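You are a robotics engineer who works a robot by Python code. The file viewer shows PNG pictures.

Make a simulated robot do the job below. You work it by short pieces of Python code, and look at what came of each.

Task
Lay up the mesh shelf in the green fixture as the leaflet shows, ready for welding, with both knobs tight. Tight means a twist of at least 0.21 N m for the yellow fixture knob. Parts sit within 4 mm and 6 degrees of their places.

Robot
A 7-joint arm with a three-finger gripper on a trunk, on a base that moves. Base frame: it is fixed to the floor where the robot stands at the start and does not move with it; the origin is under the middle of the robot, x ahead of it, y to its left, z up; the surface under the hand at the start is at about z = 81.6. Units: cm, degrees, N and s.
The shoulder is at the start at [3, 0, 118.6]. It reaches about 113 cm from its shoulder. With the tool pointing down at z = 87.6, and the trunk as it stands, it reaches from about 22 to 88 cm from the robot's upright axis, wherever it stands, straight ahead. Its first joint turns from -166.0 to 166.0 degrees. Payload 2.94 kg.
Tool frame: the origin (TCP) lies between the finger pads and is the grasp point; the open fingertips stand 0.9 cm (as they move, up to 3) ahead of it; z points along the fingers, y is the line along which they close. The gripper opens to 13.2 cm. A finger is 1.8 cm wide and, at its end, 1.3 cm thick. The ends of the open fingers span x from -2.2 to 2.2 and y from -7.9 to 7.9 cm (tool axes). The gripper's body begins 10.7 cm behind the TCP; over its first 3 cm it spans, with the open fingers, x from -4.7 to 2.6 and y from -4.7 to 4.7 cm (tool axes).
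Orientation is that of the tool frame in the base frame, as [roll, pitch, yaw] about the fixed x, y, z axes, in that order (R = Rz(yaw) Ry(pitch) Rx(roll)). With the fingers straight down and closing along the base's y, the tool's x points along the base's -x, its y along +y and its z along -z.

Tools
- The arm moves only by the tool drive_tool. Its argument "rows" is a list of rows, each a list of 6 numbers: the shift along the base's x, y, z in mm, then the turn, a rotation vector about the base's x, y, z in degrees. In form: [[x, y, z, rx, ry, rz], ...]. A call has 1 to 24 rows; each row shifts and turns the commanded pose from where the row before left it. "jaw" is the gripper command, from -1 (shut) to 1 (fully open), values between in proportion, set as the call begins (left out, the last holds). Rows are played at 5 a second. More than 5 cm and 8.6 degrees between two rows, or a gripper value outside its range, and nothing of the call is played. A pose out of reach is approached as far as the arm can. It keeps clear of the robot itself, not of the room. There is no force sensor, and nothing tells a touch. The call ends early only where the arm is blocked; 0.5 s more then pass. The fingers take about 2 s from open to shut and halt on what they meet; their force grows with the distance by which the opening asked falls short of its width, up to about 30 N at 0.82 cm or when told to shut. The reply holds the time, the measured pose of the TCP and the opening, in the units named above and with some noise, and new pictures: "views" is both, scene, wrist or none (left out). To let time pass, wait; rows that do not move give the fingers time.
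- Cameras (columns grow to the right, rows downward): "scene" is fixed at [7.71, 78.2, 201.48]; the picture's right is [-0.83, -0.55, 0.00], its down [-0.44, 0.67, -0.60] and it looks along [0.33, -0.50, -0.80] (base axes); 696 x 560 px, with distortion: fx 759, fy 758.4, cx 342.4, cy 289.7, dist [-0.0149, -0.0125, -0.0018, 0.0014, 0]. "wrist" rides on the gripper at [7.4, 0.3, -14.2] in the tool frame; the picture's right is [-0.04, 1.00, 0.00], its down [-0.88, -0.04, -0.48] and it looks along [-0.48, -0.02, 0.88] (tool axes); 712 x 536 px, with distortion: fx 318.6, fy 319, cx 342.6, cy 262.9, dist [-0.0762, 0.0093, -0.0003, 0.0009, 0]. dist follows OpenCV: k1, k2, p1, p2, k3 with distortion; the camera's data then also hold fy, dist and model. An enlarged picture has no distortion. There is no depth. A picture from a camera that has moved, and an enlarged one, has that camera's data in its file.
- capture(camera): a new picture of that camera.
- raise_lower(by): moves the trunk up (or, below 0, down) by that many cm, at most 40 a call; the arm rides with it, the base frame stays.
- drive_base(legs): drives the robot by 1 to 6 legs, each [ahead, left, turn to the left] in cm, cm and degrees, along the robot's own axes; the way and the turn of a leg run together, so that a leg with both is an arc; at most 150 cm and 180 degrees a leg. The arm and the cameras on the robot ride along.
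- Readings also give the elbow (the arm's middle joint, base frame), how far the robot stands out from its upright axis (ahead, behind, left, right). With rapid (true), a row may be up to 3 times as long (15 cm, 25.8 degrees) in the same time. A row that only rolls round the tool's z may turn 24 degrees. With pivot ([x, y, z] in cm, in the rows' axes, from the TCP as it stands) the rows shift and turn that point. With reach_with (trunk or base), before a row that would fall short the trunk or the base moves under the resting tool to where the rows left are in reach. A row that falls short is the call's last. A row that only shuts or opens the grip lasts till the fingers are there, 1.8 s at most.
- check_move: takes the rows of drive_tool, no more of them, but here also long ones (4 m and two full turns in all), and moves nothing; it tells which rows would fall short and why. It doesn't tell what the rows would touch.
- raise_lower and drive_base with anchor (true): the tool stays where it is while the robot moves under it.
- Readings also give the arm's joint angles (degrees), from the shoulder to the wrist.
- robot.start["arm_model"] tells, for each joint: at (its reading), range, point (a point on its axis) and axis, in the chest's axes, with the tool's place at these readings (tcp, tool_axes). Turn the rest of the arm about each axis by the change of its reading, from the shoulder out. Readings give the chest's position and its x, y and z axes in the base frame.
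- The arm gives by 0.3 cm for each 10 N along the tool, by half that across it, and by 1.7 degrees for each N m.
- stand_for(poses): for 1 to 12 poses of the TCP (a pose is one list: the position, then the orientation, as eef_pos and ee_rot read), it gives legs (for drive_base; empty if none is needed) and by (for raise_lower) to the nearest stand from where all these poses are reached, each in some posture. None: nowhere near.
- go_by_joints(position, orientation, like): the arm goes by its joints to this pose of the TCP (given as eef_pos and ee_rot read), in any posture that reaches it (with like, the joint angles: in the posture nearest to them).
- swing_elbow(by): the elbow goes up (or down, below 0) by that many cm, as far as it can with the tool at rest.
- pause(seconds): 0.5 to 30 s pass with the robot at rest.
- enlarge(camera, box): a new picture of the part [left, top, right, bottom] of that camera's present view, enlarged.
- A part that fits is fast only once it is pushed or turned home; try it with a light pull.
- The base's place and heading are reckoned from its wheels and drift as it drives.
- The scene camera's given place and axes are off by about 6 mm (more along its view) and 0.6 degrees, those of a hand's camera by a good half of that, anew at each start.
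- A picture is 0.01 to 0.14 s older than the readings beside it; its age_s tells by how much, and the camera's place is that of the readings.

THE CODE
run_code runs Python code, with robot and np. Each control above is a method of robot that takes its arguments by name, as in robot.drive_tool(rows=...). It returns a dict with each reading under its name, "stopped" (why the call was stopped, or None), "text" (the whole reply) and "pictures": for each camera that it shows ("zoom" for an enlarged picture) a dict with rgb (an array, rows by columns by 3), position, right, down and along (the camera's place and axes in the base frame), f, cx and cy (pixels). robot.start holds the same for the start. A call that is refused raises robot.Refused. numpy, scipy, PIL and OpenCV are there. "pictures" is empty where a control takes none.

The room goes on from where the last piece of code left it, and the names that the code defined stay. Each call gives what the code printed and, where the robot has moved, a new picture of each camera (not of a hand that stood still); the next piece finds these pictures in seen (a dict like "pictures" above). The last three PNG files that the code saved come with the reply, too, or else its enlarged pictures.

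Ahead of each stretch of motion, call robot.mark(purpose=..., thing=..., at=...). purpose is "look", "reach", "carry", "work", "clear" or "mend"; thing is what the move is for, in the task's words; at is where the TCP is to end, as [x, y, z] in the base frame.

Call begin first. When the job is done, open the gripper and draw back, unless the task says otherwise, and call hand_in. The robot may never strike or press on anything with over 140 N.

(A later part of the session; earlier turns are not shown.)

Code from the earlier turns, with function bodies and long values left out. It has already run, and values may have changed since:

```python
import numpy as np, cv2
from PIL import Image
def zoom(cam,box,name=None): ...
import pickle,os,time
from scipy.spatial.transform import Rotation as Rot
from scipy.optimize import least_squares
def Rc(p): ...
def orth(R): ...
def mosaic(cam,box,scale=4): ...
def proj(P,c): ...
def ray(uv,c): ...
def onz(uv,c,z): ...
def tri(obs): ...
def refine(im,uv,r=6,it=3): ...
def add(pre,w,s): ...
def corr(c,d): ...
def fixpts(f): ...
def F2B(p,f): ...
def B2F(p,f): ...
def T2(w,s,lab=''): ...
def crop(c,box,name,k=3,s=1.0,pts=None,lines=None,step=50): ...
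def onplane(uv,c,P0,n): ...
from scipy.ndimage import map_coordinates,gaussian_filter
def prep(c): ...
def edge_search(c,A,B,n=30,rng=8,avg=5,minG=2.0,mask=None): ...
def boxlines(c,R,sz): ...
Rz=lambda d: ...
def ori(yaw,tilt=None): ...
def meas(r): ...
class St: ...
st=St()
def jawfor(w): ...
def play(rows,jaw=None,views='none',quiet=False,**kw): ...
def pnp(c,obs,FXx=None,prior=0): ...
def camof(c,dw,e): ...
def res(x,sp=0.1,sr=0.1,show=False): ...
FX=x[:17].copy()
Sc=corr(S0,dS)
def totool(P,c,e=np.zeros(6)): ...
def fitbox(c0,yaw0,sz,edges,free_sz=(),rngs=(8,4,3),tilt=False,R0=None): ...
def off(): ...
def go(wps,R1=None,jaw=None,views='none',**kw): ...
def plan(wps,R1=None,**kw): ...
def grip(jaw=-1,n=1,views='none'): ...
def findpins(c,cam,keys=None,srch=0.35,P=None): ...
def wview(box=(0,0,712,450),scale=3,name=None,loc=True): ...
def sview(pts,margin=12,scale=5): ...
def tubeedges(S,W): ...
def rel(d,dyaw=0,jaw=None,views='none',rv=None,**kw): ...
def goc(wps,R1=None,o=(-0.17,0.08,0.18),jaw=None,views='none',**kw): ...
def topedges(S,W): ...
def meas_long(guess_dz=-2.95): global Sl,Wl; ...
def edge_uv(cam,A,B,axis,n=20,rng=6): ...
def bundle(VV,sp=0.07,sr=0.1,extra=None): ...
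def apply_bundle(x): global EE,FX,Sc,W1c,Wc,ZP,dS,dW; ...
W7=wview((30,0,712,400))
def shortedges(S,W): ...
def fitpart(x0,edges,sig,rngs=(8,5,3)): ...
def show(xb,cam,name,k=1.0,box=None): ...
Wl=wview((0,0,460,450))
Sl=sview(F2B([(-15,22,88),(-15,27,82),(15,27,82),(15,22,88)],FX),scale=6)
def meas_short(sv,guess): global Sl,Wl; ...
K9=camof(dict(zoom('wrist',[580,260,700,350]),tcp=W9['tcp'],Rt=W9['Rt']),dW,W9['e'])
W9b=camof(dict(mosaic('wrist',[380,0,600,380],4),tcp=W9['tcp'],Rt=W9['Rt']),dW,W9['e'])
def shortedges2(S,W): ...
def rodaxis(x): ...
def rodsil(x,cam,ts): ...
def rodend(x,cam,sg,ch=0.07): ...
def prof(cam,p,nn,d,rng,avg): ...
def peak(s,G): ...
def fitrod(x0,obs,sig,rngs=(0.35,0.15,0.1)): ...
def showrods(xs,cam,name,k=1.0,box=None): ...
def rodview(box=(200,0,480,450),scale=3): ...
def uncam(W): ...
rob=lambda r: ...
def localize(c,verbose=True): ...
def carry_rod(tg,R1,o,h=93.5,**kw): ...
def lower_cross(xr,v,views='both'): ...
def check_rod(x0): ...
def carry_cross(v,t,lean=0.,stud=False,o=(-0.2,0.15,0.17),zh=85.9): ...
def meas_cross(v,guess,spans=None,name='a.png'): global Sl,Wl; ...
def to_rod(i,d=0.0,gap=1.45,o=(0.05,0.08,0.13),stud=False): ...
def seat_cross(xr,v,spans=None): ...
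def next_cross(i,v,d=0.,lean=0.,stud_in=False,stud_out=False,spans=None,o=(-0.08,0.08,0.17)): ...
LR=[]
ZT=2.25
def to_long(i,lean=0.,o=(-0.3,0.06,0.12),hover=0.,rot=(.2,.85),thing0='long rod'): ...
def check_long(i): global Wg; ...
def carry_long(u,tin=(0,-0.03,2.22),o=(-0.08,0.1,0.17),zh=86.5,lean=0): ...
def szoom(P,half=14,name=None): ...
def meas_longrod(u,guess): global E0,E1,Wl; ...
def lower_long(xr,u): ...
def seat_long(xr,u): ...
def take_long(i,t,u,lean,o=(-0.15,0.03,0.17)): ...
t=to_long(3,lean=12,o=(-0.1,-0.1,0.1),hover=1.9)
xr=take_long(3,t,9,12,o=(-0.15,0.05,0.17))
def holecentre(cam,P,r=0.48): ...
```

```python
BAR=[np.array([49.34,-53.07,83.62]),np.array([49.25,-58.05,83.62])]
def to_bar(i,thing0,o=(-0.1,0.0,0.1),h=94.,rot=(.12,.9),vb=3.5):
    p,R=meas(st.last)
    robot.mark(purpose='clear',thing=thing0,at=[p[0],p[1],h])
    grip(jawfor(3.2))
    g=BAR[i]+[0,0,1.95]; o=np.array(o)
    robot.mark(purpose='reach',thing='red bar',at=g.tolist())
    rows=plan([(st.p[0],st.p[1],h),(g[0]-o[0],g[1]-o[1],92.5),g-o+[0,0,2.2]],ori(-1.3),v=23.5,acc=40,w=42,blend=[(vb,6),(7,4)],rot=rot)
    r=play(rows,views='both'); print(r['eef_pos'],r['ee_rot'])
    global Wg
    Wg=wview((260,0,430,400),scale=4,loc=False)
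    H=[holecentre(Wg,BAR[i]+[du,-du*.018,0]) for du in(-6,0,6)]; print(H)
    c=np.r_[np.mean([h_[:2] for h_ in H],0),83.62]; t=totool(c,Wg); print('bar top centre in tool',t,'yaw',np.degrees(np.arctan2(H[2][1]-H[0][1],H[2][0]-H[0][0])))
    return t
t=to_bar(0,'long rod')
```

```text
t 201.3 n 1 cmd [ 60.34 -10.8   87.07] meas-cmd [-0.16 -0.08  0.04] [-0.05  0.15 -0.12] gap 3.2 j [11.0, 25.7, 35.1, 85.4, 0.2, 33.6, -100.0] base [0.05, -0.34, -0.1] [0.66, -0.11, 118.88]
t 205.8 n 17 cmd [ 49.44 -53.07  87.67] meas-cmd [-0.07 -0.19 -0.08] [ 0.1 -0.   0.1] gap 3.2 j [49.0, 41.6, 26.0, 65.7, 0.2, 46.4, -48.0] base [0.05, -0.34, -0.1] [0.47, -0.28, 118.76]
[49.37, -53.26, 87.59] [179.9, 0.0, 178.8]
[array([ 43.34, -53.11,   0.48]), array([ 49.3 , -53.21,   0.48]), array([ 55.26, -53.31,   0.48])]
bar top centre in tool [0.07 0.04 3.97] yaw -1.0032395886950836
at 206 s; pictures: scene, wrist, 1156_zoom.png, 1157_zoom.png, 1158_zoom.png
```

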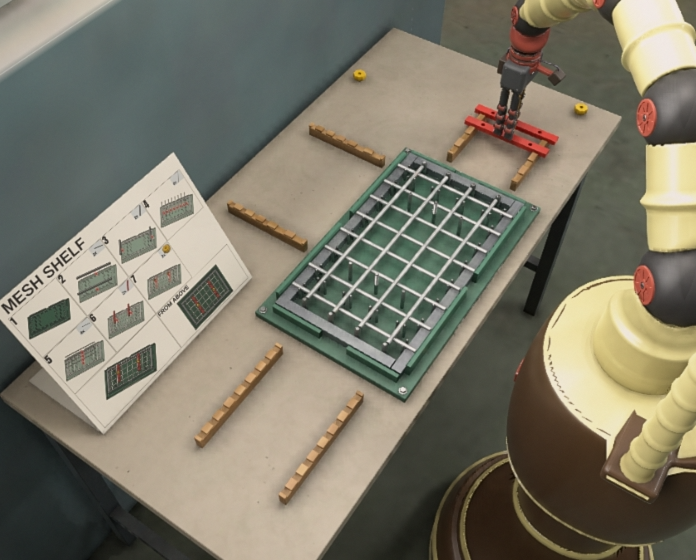

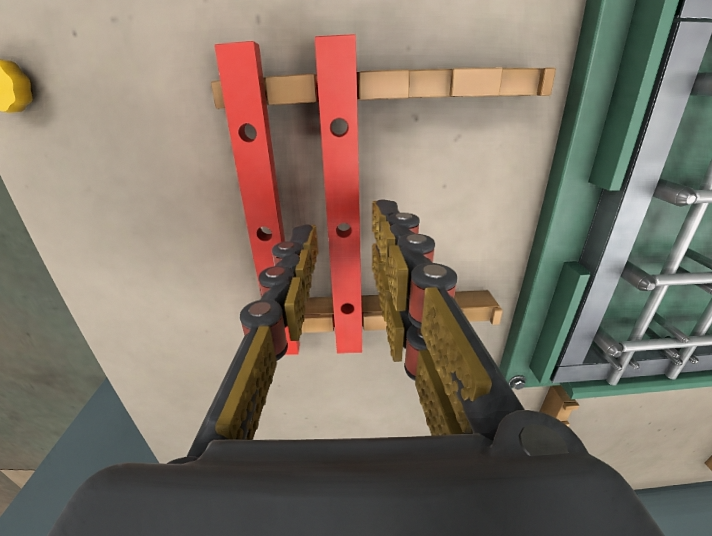

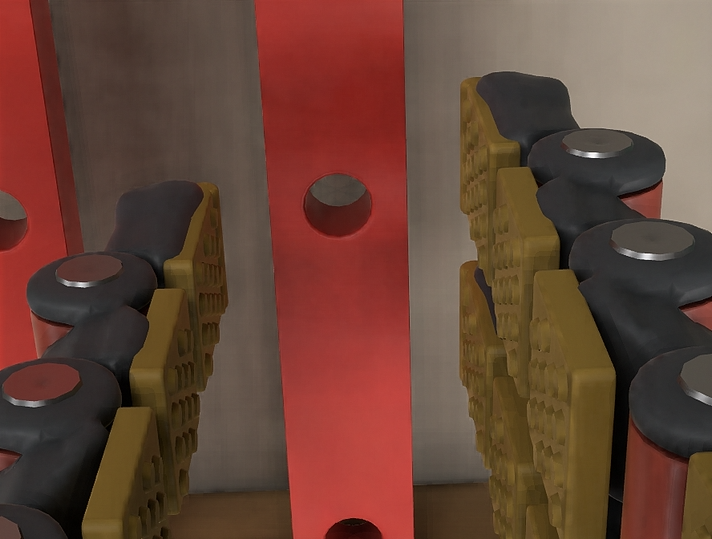

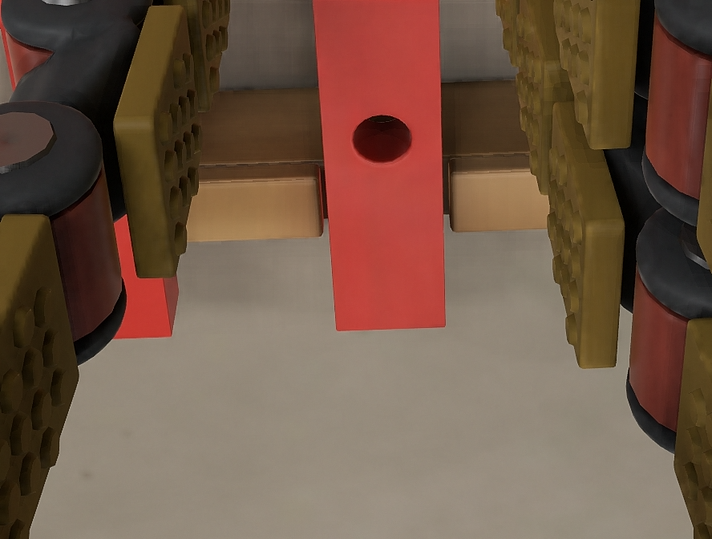

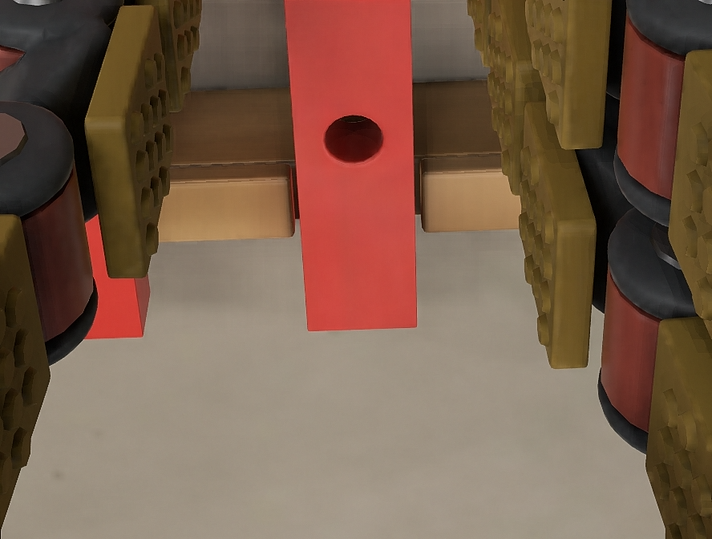

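```python
def take_bar(t,v,o=(-0.15,0.0,0.17)):
    d=st.R.apply([t[0],t[1],t[2]-1.9]); rel([d],v=6,acc=20)
    r=grip(-1); assert 1.85<r['finger_gap']<2.1
    tg=F2B([0,v,89.65+1.92],FX); o=np.array(o); h=95.5
    robot.mark(purpose='carry',thing='red bar',at=[tg[0],tg[1],88.35])
    rows=plan([(st.p[0],st.p[1],h),(tg[0]-o[0],tg[1]-o[1],h),tg-o],ori(FX[2]-0.1),v=23,acc=32,blend=[(6,7),(6,3.5)],vend=7,dend=1.2)
    r=play(rows,views='both'); print(r['eef_pos'],r['ee_rot'])
def meas_bar(v,name='a.png'):
    global Wl,Sl
    Wl=wview((0,0,712,450)); Sl=sview(F2B([(-12,v-2,90),(-12,v+2,85),(12,v+2,85),(12,v-2,90)],FX),scale=6)
    p,R=meas(st.last); c=p+Wl['e'][:3]+[0,0,-1.92]
    S,W=Sl,Wl
    ed=[(S,(-1,-1,1),(1,-1,1),.02,.25),(S,(-1,-1,1),(1,-1,1),.75,.98),(S,(-1,1,1),(1,1,1),.02,.3),(S,(-1,1,1),(1,1,1),.72,.98),(S,(1,-1,1),(1,1,1),.2,.8),(S,(-1,-1,1),(-1,1,1),.2,.8),(S,(-1,1,-1),(1,1,-1),.02,.3),(S,(-1,1,-1),(1,1,-1),.72,.98),
        (W,(-1,-1,1),(1,-1,1),.05,.42),(W,(-1,1,1),(1,1,1),.05,.36),(W,(-1,-1,1),(1,-1,1),.8,.98),(W,(-1,1,1),(1,1,1),.88,.98),(W,(1,-1,1),(1,1,1),.2,.8),(W,(-1,-1,1),(-1,1,1),.2,.8)]
    xb,info=fitpart(np.r_[c-[0,0,.6],0,0,-1.04,20.5,1.98,1.2],ed,[.3,.3,.2,.2,.5,.5,.1,.02,.02],rngs=(10,5,3)); print(xb,info)
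    print('fix',B2F(xb[:3],FX),'yaw',round(xb[5]-FX[2],2))
    Rb=Rot.from_euler('xyz',xb[3:6],degrees=True)
    for du in(-6,0,6):
        P0=xb[:3]+Rb.apply([du,0,.6]); print(du,[B2F(np.r_[holecentre(c_,P0)[:2],0],FX)[:2]-[du,v] for c_ in((W,S) if du else (W,))])
    show(xb,Sl,name,1.2); return xb
take_bar(t,11.2)
xb=meas_bar(11.2)
```

```text
t 207.0 n 4 cmd [ 49.37 -53.03  85.6 ] meas-cmd [-0.19 -0.05  0.22] [ 0.1 -0.1  0.1] gap 3.2 j [49.1, 42.9, 26.7, 65.3, 0.3, 44.8, -48.1] base [0.05, -0.34, -0.1] [0.46, -0.27, 118.76]
t 208.2 n 1 cmd [ 49.37 -53.03  85.6 ] meas-cmd [-0.16 -0.09  0.2 ] [ 0.1 -0.   0.2] gap 2.0 j [49.1, 43.7, 25.0, 66.5, 0.2, 44.6, -48.2] base [0.05, -0.34, -0.1] [0.5, -0.29, 118.75]
t 213.0 n 18 cmd [51.49  0.53 91.4 ] meas-cmd [-0.15  0.11  0.15] [ 0.1  -0.   -0.06] gap 2.0 j [-0.6, 11.1, 37.5, 101.8, 0.4, 29.3, 1.4] base [0.05, -0.34, -0.1] [0.57, 0.07, 118.8]
[51.34, 0.64, 91.55] [179.9, 0.0, 178.8]
pins 12 / 14 rms 0.67 tool err [ 0.09  0.04 -0.05 -0.   -0.02  0.  ]
[51.5   0.73 88.84 -0.09 -0.   -1.14 20.51  1.98  1.18] [(7, 0.4), (7, 0.3), (8, -0.1), (8, -0.1), (6, 0.6), (6, -1.0), (8, 0.2), (8, 0.2), (11, -0.3), (9, 0.0), (6, 0.1), (6, -0.2), (6, -0.5), (6, 0.1)]
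fix [ 0.16 11.4  88.84] yaw -0.09
-6 [array([0.17, 0.22]), array([0.14, 0.22])]
0 [array([0.14, 0.21])]
6 [array([0.12, 0.2 ]), array([0.14, 0.21])]
at 213 s; pictures: scene, wrist, a.png
```

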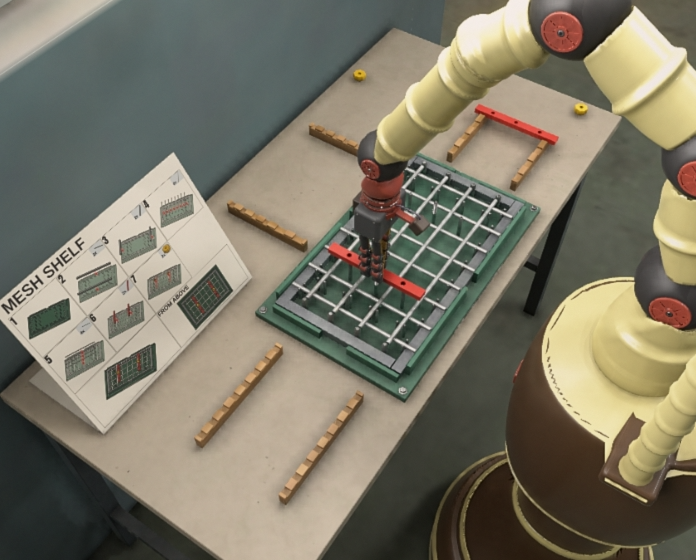

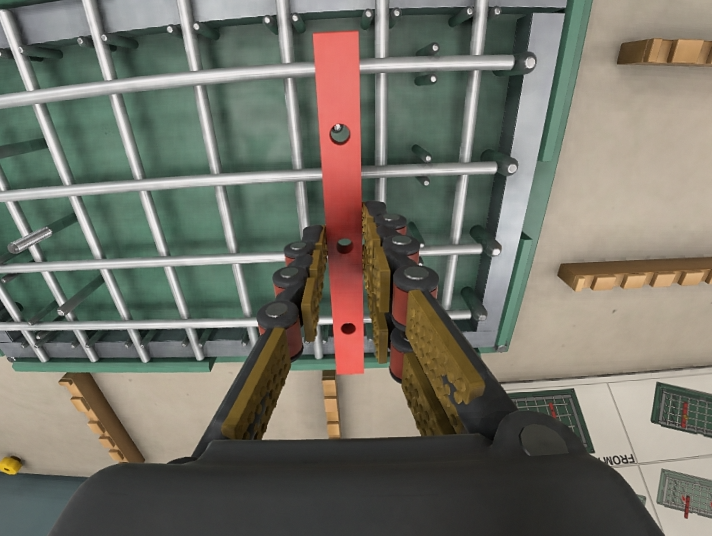

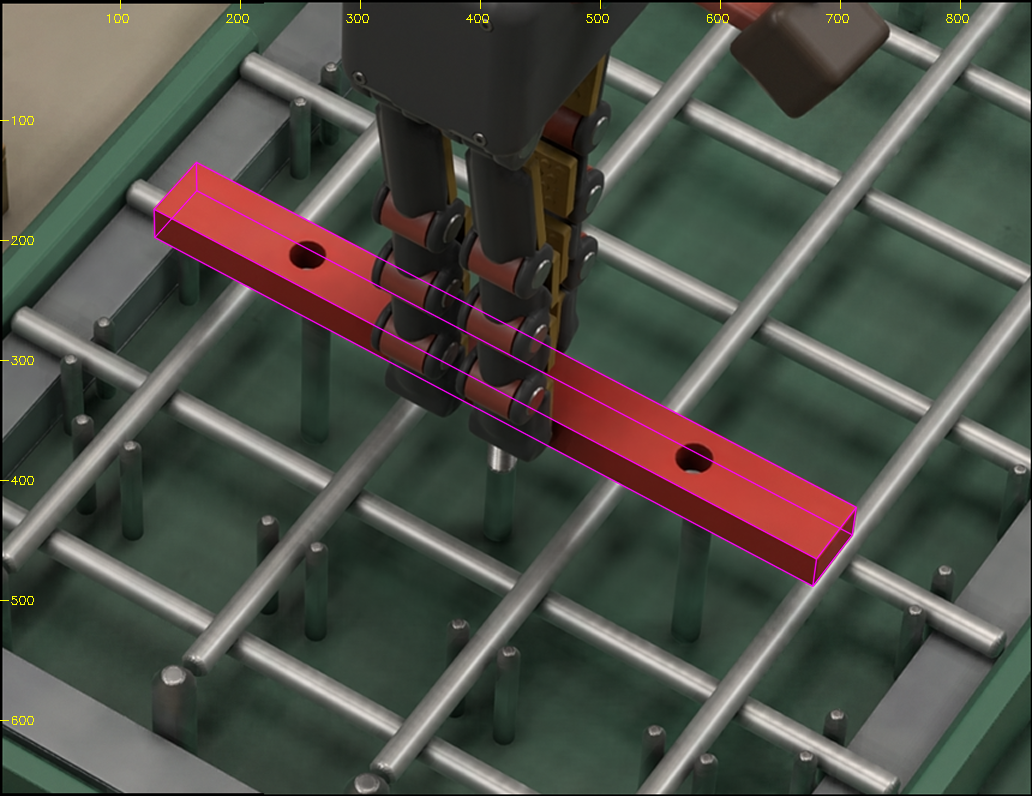

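```python
r=rel([(-0.14,-0.21,-0.15)],dyaw=0.09)
xb=meas_bar(11.2)
w=zoom('wrist',[305,105,375,160],'b.png')
```

```text
t 213.8 n 2 cmd [51.35  0.32 91.25] meas-cmd [-0.15 -0.01  0.03] [ 0.1  -0.   -0.15] gap 2.0 j [-0.2, 11.2, 37.7, 101.9, 0.4, 29.0, 1.0] base [0.05, -0.34, -0.1] [0.57, 0.07, 118.8]
pins 10 / 11 rms 0.57 tool err [ 0.03  0.16 -0.12  0.04  0.01  0.05]
[51.4   0.42 88.58 -0.09 -0.   -1.17 20.53  1.98  1.19] [(7, 0.4), (7, 0.3), (8, -0.1), (8, -0.1), (6, 0.4), (6, -0.8), (8, 0.3), (8, 0.2), (11, -0.3), (9, 0.0), (6, 0.1), (6, -0.2), (6, -0.3), (6, 0.2)]
fix [ 0.06 11.09 88.58] yaw -0.13
-6 [array([ 0.06, -0.09]), array([ 0.04, -0.09])]
0 [array([ 0.03, -0.1 ])]
6 [array([ 0.02, -0.12]), array([ 0.05, -0.11])]
at 214 s; pictures: scene, wrist, a.png, b.png
```

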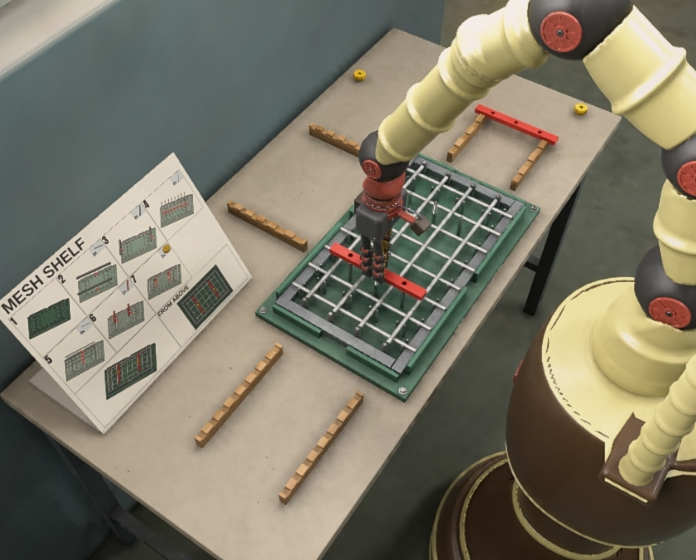

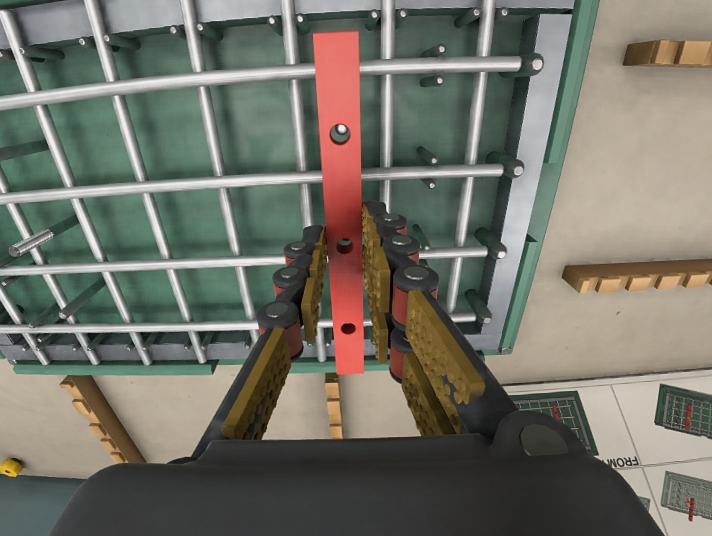

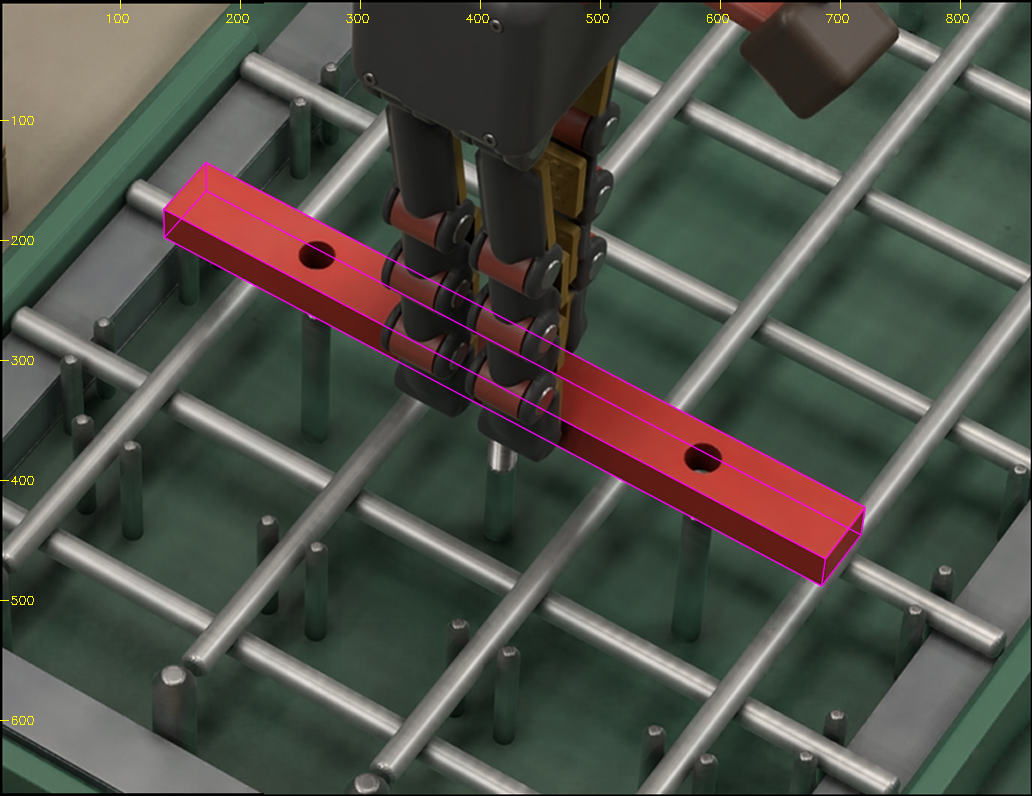

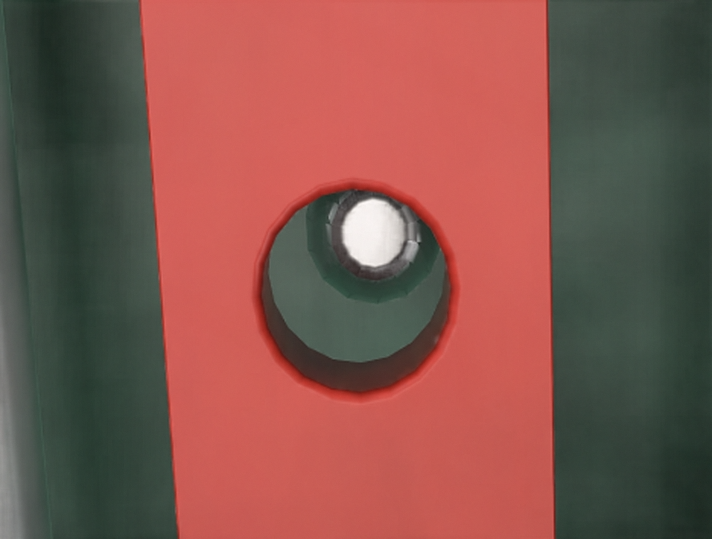

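```python
r=rel([(-0.03,0.07,-0.05),(-0.03,0.07,-0.7)],v=1.5,acc=8,blend=0.05)
xb=meas_bar(11.2)
```

```text
t 215.0 n 4 cmd [51.32  0.39 90.55] meas-cmd [-0.13 -0.04  0.12] [ 0.1  -0.   -0.15] gap 2.0 j [-0.2, 11.7, 38.1, 101.7, 0.3, 28.2, 1.1] base [0.05, -0.34, -0.1] [0.57, 0.08, 118.8]
pins 12 / 13 rms 0.54 tool err [0.1  0.15 0.01 0.03 0.   0.01]
[51.31  0.45 87.97 -0.09 -0.03 -1.14 20.51  1.98  1.18] [(7, 0.4), (7, 0.4), (8, -0.1), (7, -0.0), (6, 0.8), (6, -0.7), (8, 0.2), (7, 0.2), (11, -0.3), (9, 0.1), (6, 0.0), (6, -0.2), (6, -0.7), (6, 0.2)]
fix [-0.03 11.12 87.97] yaw -0.09
-6 [array([-0.02, -0.07]), array([-0.04, -0.06])]
0 [array([-0.06, -0.07])]
6 [array([-0.09, -0.09]), array([-0.04, -0.08])]
at 215 s; pictures: scene, wrist, a.png
```

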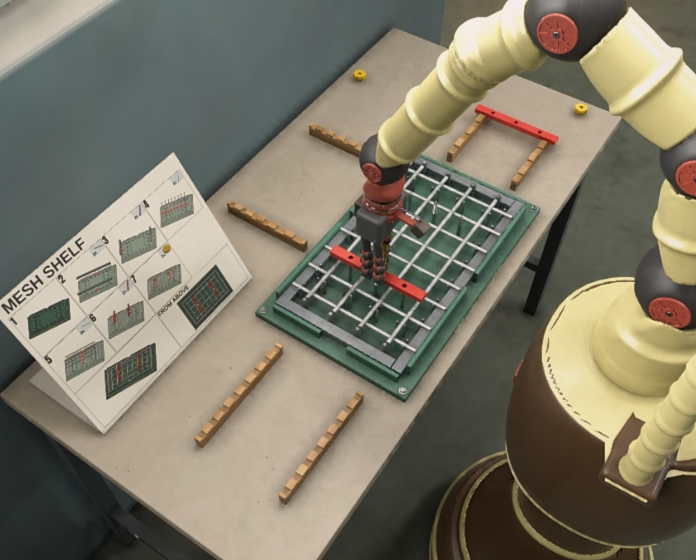

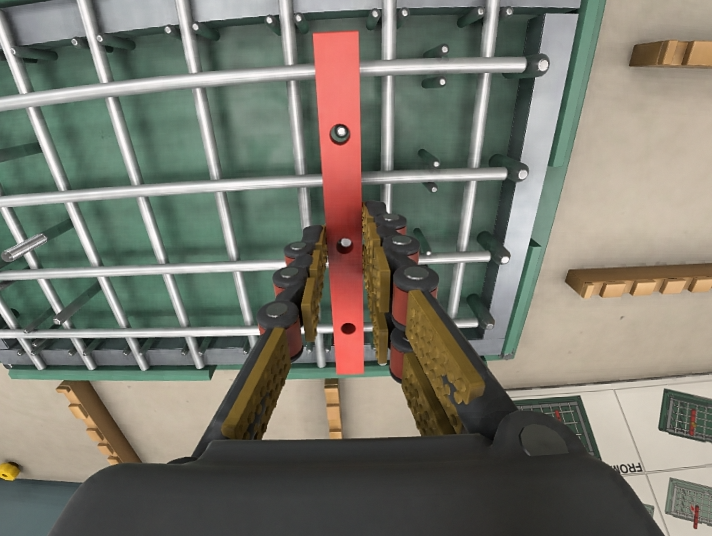

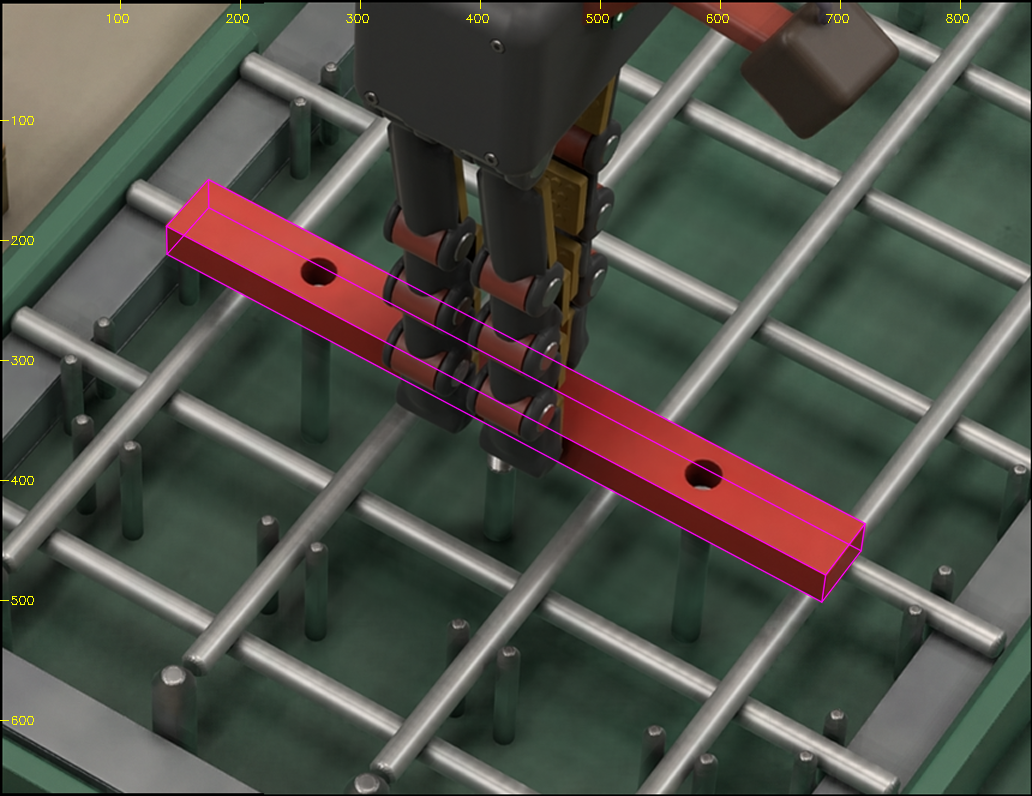

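```python
r=rel([(0.03,0.05,-2.17)],v=3,acc=10,dyaw=0.08,views='both')
xb=meas_bar(11.2)
```

```text
t 216.4 n 6 cmd [51.35  0.44 88.38] meas-cmd [-0.06 -0.03  0.07] [ 0.2   0.1  -0.13] gap 2.0 j [-0.1, 13.9, 39.1, 100.6, 0.6, 26.2, 0.7] base [0.05, -0.34, -0.1] [0.58, 0.12, 118.8]
pins 11 / 13 rms 0.62 tool err [ 0.07  0.15 -0.01  0.06 -0.    0.11]
[51.38  0.46 85.81 -0.07 -0.08 -1.04 20.47  1.98  1.18] [(7, 0.3), (7, 0.3), (8, -0.1), (7, -0.0), (6, 1.8), (6, -1.1), (8, 0.2), (7, 0.2), (11, -0.2), (9, 0.0), (6, -0.0), (6, -0.2), (6, -0.5), (6, 0.2)]
fix [ 0.04 11.13 85.81] yaw 0.01
-6 [array([ 0.06, -0.06]), array([ 0.05, -0.09])]
0 [array([ 0.03, -0.07])]
6 [array([ 0.02, -0.06]), array([ 0.04, -0.09])]
at 216 s; pictures: scene, wrist, a.png
```

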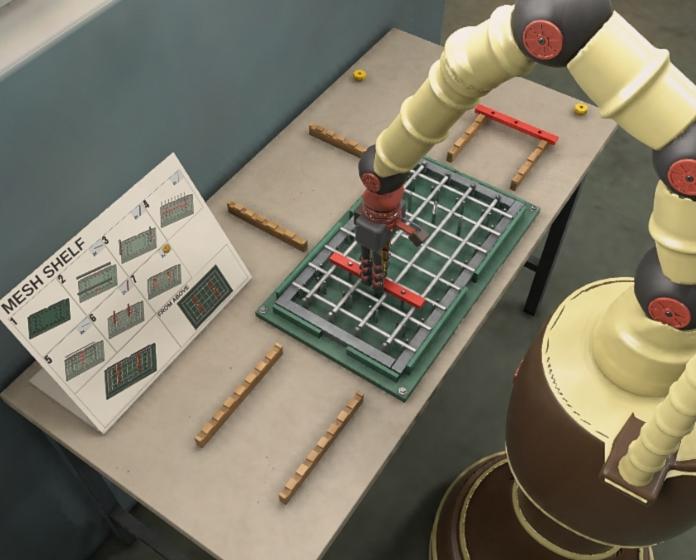

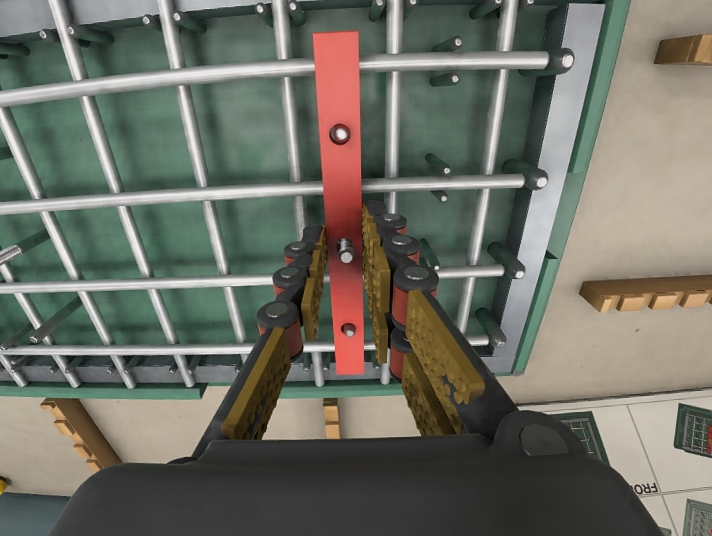

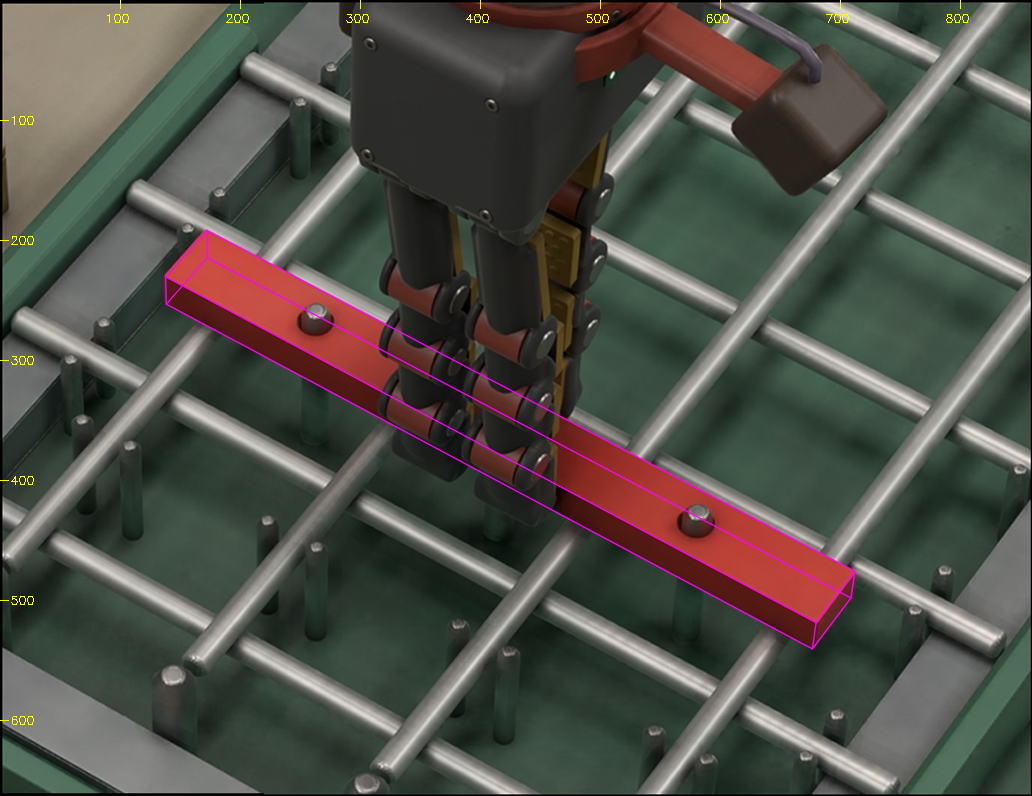

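```python
t=to_bar(1,'red bar',o=(-0.1,-0.05,0.05),h=94.5,vb=3.0)
K10=wview((0,0,200,200),scale=5,loc=False)
assert abs(t[0])<0.5 and abs(t[1])<0.45
take_bar(t,-11.2,o=(-0.1,0.15,0.05))
xb=meas_bar(-11.2)
```

```text
t 217.4 n 1 cmd [51.35  0.44 88.38] meas-cmd [-0.11 -0.08  0.06] [ 0.1   0.2  -0.13] gap 3.14 j [-0.2, 13.9, 39.1, 100.6, 0.5, 26.3, 0.8] base [0.05, -0.34, -0.1] [0.55, 0.08, 118.81]
t 221.9 n 17 cmd [ 49.35 -58.    87.72] meas-cmd [-0.09  0.03 -0.03] [-0.1 -0.2  0.2] gap 3.14 j [51.6, 47.3, 22.3, 59.7, 0.3, 50.4, -50.7] base [0.05, -0.34, -0.1] [0.52, -0.34, 118.89]
[49.26, -57.97, 87.69] [-179.9, 0.2, 178.9]
[array([ 43.23, -58.26,   0.48]), array([ 49.2 , -58.38,   0.48]), array([ 55.18, -58.49,   0.48])]
bar top centre in tool [ 0.06 -0.4   4.07] yaw -1.0975664775010074
t 223.1 n 4 cmd [ 49.28 -58.4   85.55] meas-cmd [-0.17 -0.05  0.1 ] [-0.  -0.1  0.2] gap 3.14 j [51.8, 49.6, 22.3, 58.2, 0.3, 49.6, -50.9] base [0.05, -0.34, -0.1] [0.53, -0.37, 118.88]
t 224.0 n 1 cmd [ 49.28 -58.4   85.55] meas-cmd [-0.19  0.07  0.15] [ 0.2 -0.   0.2] gap 2.0 j [51.8, 49.6, 22.3, 58.2, 0.3, 49.7, -50.9] base [0.05, -0.34, -0.1] [0.53, -0.35, 118.88]
t 227.3 n 14 cmd [ 51.03 -22.02  91.52] meas-cmd [-0.18 -0.19  0.11] [ 0.2  -0.1   0.04] gap 2.0 j [25.1, 15.5, 36.3, 94.9, 0.5, 33.1, -24.3] base [0.05, -0.34, -0.1] [0.52, -0.06, 118.84]
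[50.85, -22.21, 91.63] [179.8, 0.1, 178.9]
pins 13 / 13 rms 0.3 tool err [ 0.1   0.11 -0.01  0.05  0.02  0.1 ]
[ 51.02 -22.05  89.04  -0.08   0.02  -1.16  20.5    1.98   1.18] [(7, 0.4), (7, 0.3), (8, -0.1), (7, -0.1), (6, 1.2), (6, -0.6), (8, 0.1), (7, 0.2), (11, -0.2), (9, 0.0), (6, -0.0), (6, -0.2), (6, -0.5), (6, 0.2)]
fix [  0.09 -11.38  89.04] yaw -0.11
-6 [array([ 0.11, -0.17]), array([ 0.1 , -0.16])]
0 [array([ 0.08, -0.18])]
6 [array([ 0.05, -0.19]), array([ 0.1 , -0.18])]
at 227 s; pictures: scene, wrist, a.png
```

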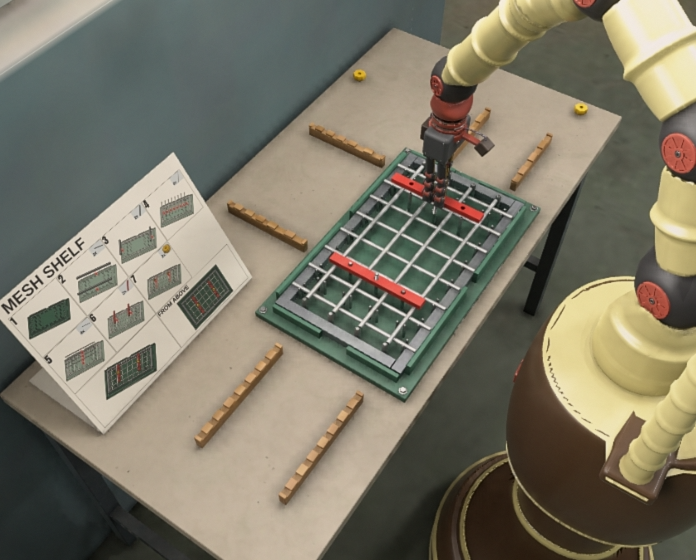

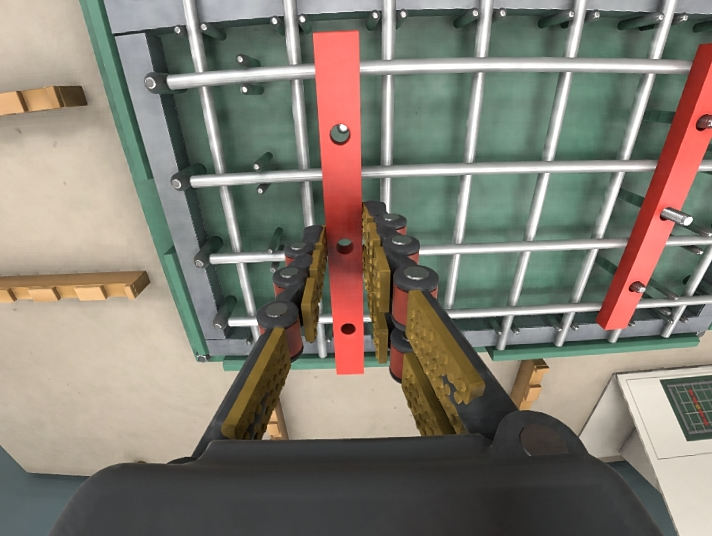

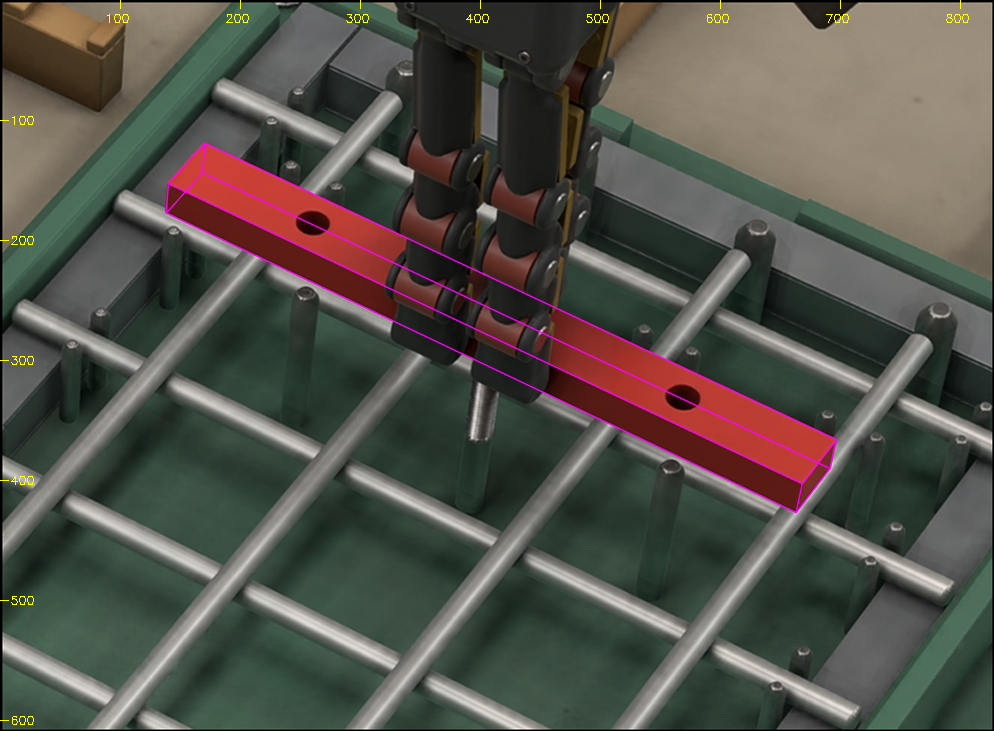

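```python
r=rel([(-0.08,0.15,-0.4)],dyaw=0.1,v=2.5)
xb=meas_bar(-11.2)
```

```text
t 228.1 n 2 cmd [ 50.95 -21.87  91.12] meas-cmd [-0.1  -0.03  0.13] [ 0.2  -0.   -0.06] gap 2.0 j [24.9, 15.7, 36.5, 94.9, 0.4, 32.6, -24.1] base [0.05, -0.34, -0.1] [0.53, -0.05, 118.84]
pins 14 / 14 rms 0.29 tool err [0.04 0.06 0.03 0.02 0.05 0.09]
[ 50.98 -21.86  88.67  -0.11   0.06  -1.12  20.56   1.98   1.18] [(7, 0.3), (7, 0.3), (8, -0.3), (8, -0.2), (6, 1.8), (6, -1.1), (8, 0.1), (8, 0.3), (11, -0.1), (9, 0.1), (6, 0.0), (6, -0.2), (6, -0.5), (0, None)]
fix [  0.04 -11.2   88.67] yaw -0.08
-6 [array([0.12, 0.01]), array([0.1 , 0.03])]
0 [array([0.07, 0.01])]
6 [array([ 0.04, -0.  ]), array([0.1 , 0.01])]
at 228 s; pictures: scene, wrist, a.png
```

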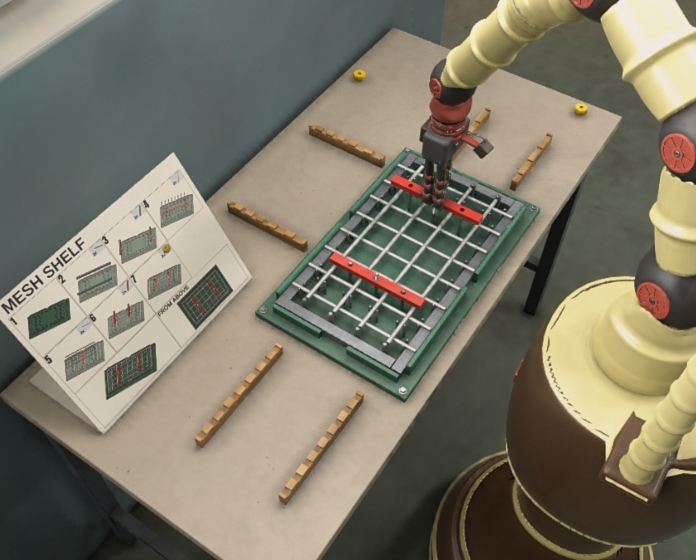

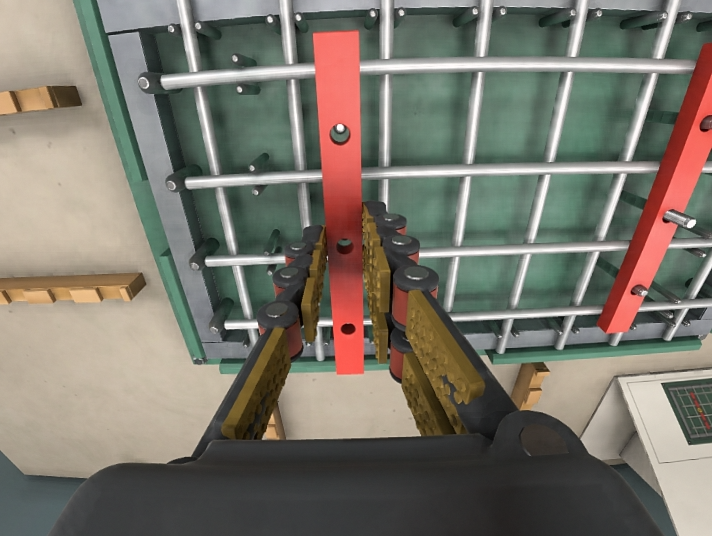

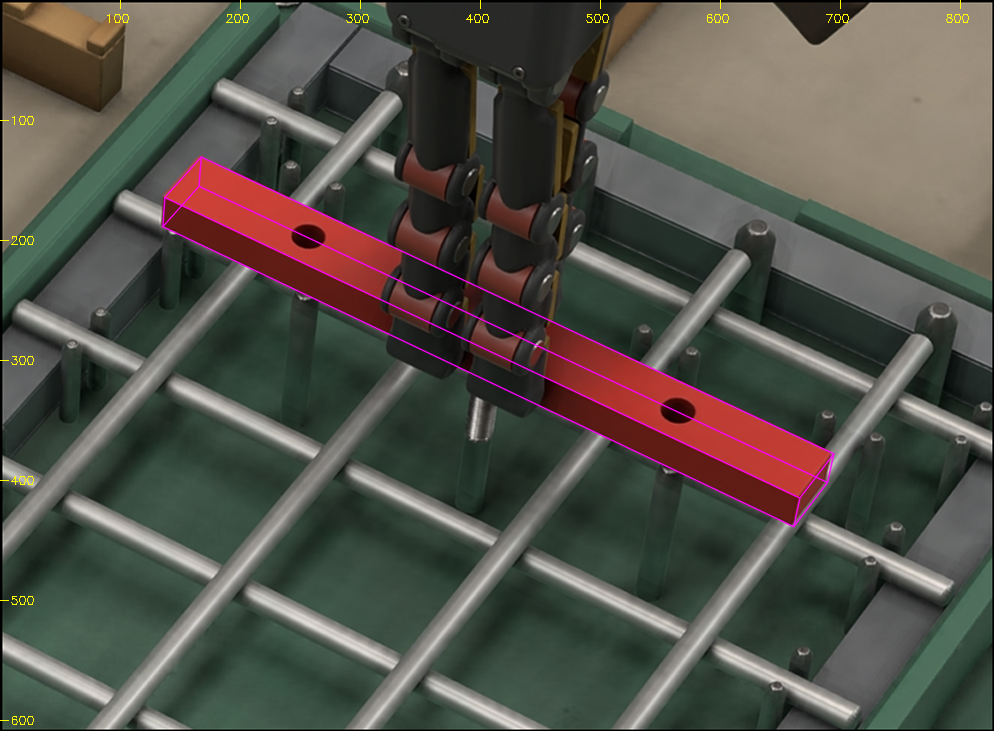

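```python
z0=st.last['eef_pos'][2]
r=rel([(-0.07,0,-0.08),(-0.07,0,-0.8)],v=1.5,acc=8,blend=0.05)
xb=meas_bar(-11.2); assert xb[2]<88.1
r=rel([(0,0,85.8-xb[2])],v=3,acc=10,views='both')
xb=meas_bar(-11.2)
```

```text
t 229.1 n 4 cmd [ 50.88 -21.87  90.32] meas-cmd [-0.08 -0.09  0.11] [ 0.2  -0.   -0.06] gap 2.0 j [24.9, 16.3, 36.9, 94.8, 0.5, 31.8, -24.2] base [0.05, -0.34, -0.1] [0.55, -0.06, 118.84]
pins 13 / 13 rms 0.44 tool err [0.04 0.17 0.03 0.07 0.01 0.05]
[ 50.87 -21.87  87.83  -0.09   0.1   -1.13  20.52   1.98   1.18] [(7, 0.3), (7, 0.3), (8, -0.1), (8, -0.1), (6, 0.8), (6, -0.6), (8, 0.2), (8, 0.2), (11, -0.2), (9, 0.0), (6, 0.0), (6, -0.2), (6, -0.5), (6, 0.1)]
fix [ -0.06 -11.2   87.83] yaw -0.09
-6 [array([-0.05,  0.01]), array([-0.06,  0.02])]
0 [array([-0.08,  0.  ])]
6 [array([-0.1 , -0.01]), array([-0.06,  0.  ])]
t 230.4 n 5 cmd [ 50.88 -21.87  88.29] meas-cmd [-0.18 -0.12  0.11] [ 0.2  -0.1  -0.06] gap 2.0 j [25.0, 18.0, 37.9, 94.2, 0.6, 29.7, -24.4] base [0.05, -0.34, -0.1] [0.54, -0.05, 118.84]
pins 9 / 9 rms 0.91 tool err [-0.    0.08  0.07  0.06  0.02  0.13]
[ 50.86 -21.89  85.79  -0.07   0.06  -1.19  20.55   1.98   1.18] [(7, 0.1), (7, 3.1), (8, -0.1), (8, -0.2), (6, 0.4), (6, -0.6), (8, 0.2), (8, 0.1), (11, -0.2), (9, 0.0), (6, 0.1), (6, -0.2), (6, -0.2), (6, 0.1)]
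fix [ -0.07 -11.23  85.79] yaw -0.14
-6 [array([-0.11, -0.01]), array([-0.05, -0.05])]
0 [array([-0.11, -0.03])]
6 [array([-0.08, -0.04]), array([-0.02, -0.08])]
at 230 s; pictures: scene, wrist, a.png
```

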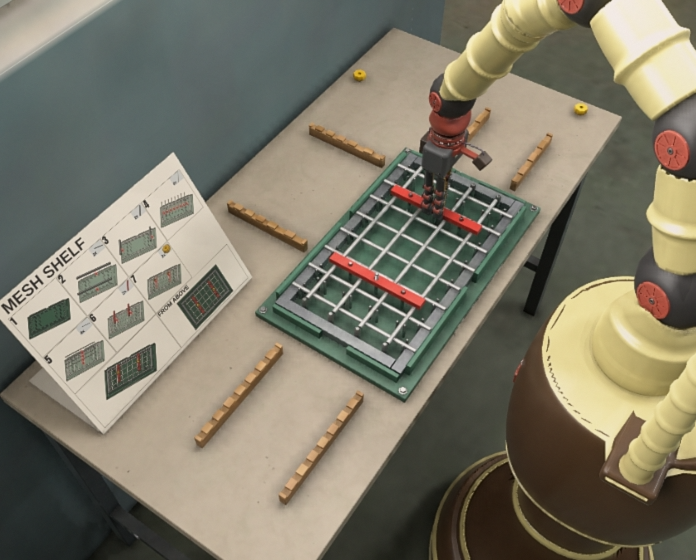

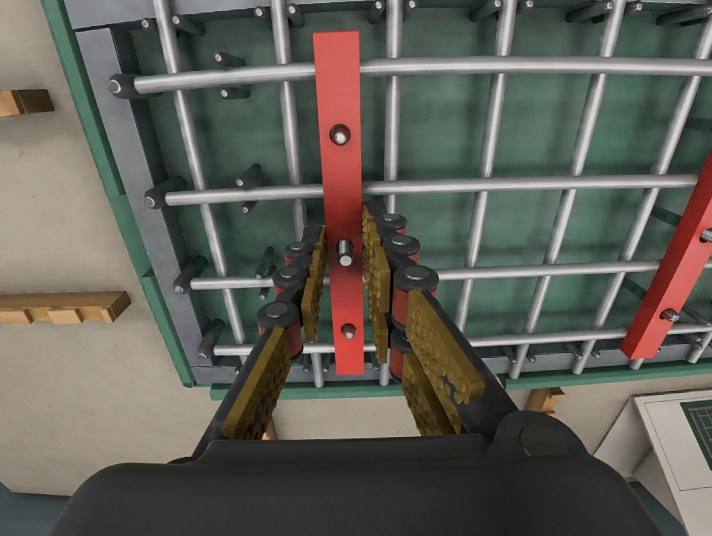

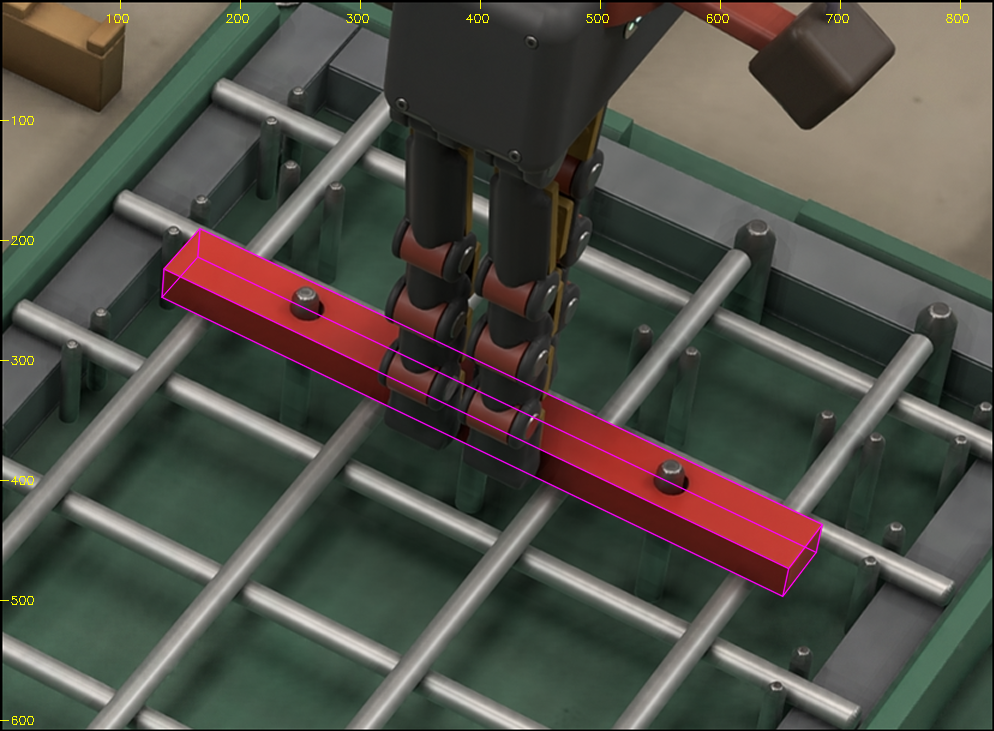

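```python
KA=szoom([39.4,-73.4,81.5],12); KB=szoom([90.6,-54.9,81.5],12)
def tile(cs,name,k=1):
    ims=[]
    for c in cs: ims.append(crop(c,[0,0,5000,5000],name,k,step=100))
    h=max(i.shape[0] for i in ims); Image.fromarray(np.hstack([np.pad(i,((0,h-i.shape[0]),(0,0),(0,0))) for i in ims])).save(name)
tile([KA,KB],'a.png'); tile([K9,K10],'b.png')
```

```text
at 230 s; pictures: a.png, b.png
```

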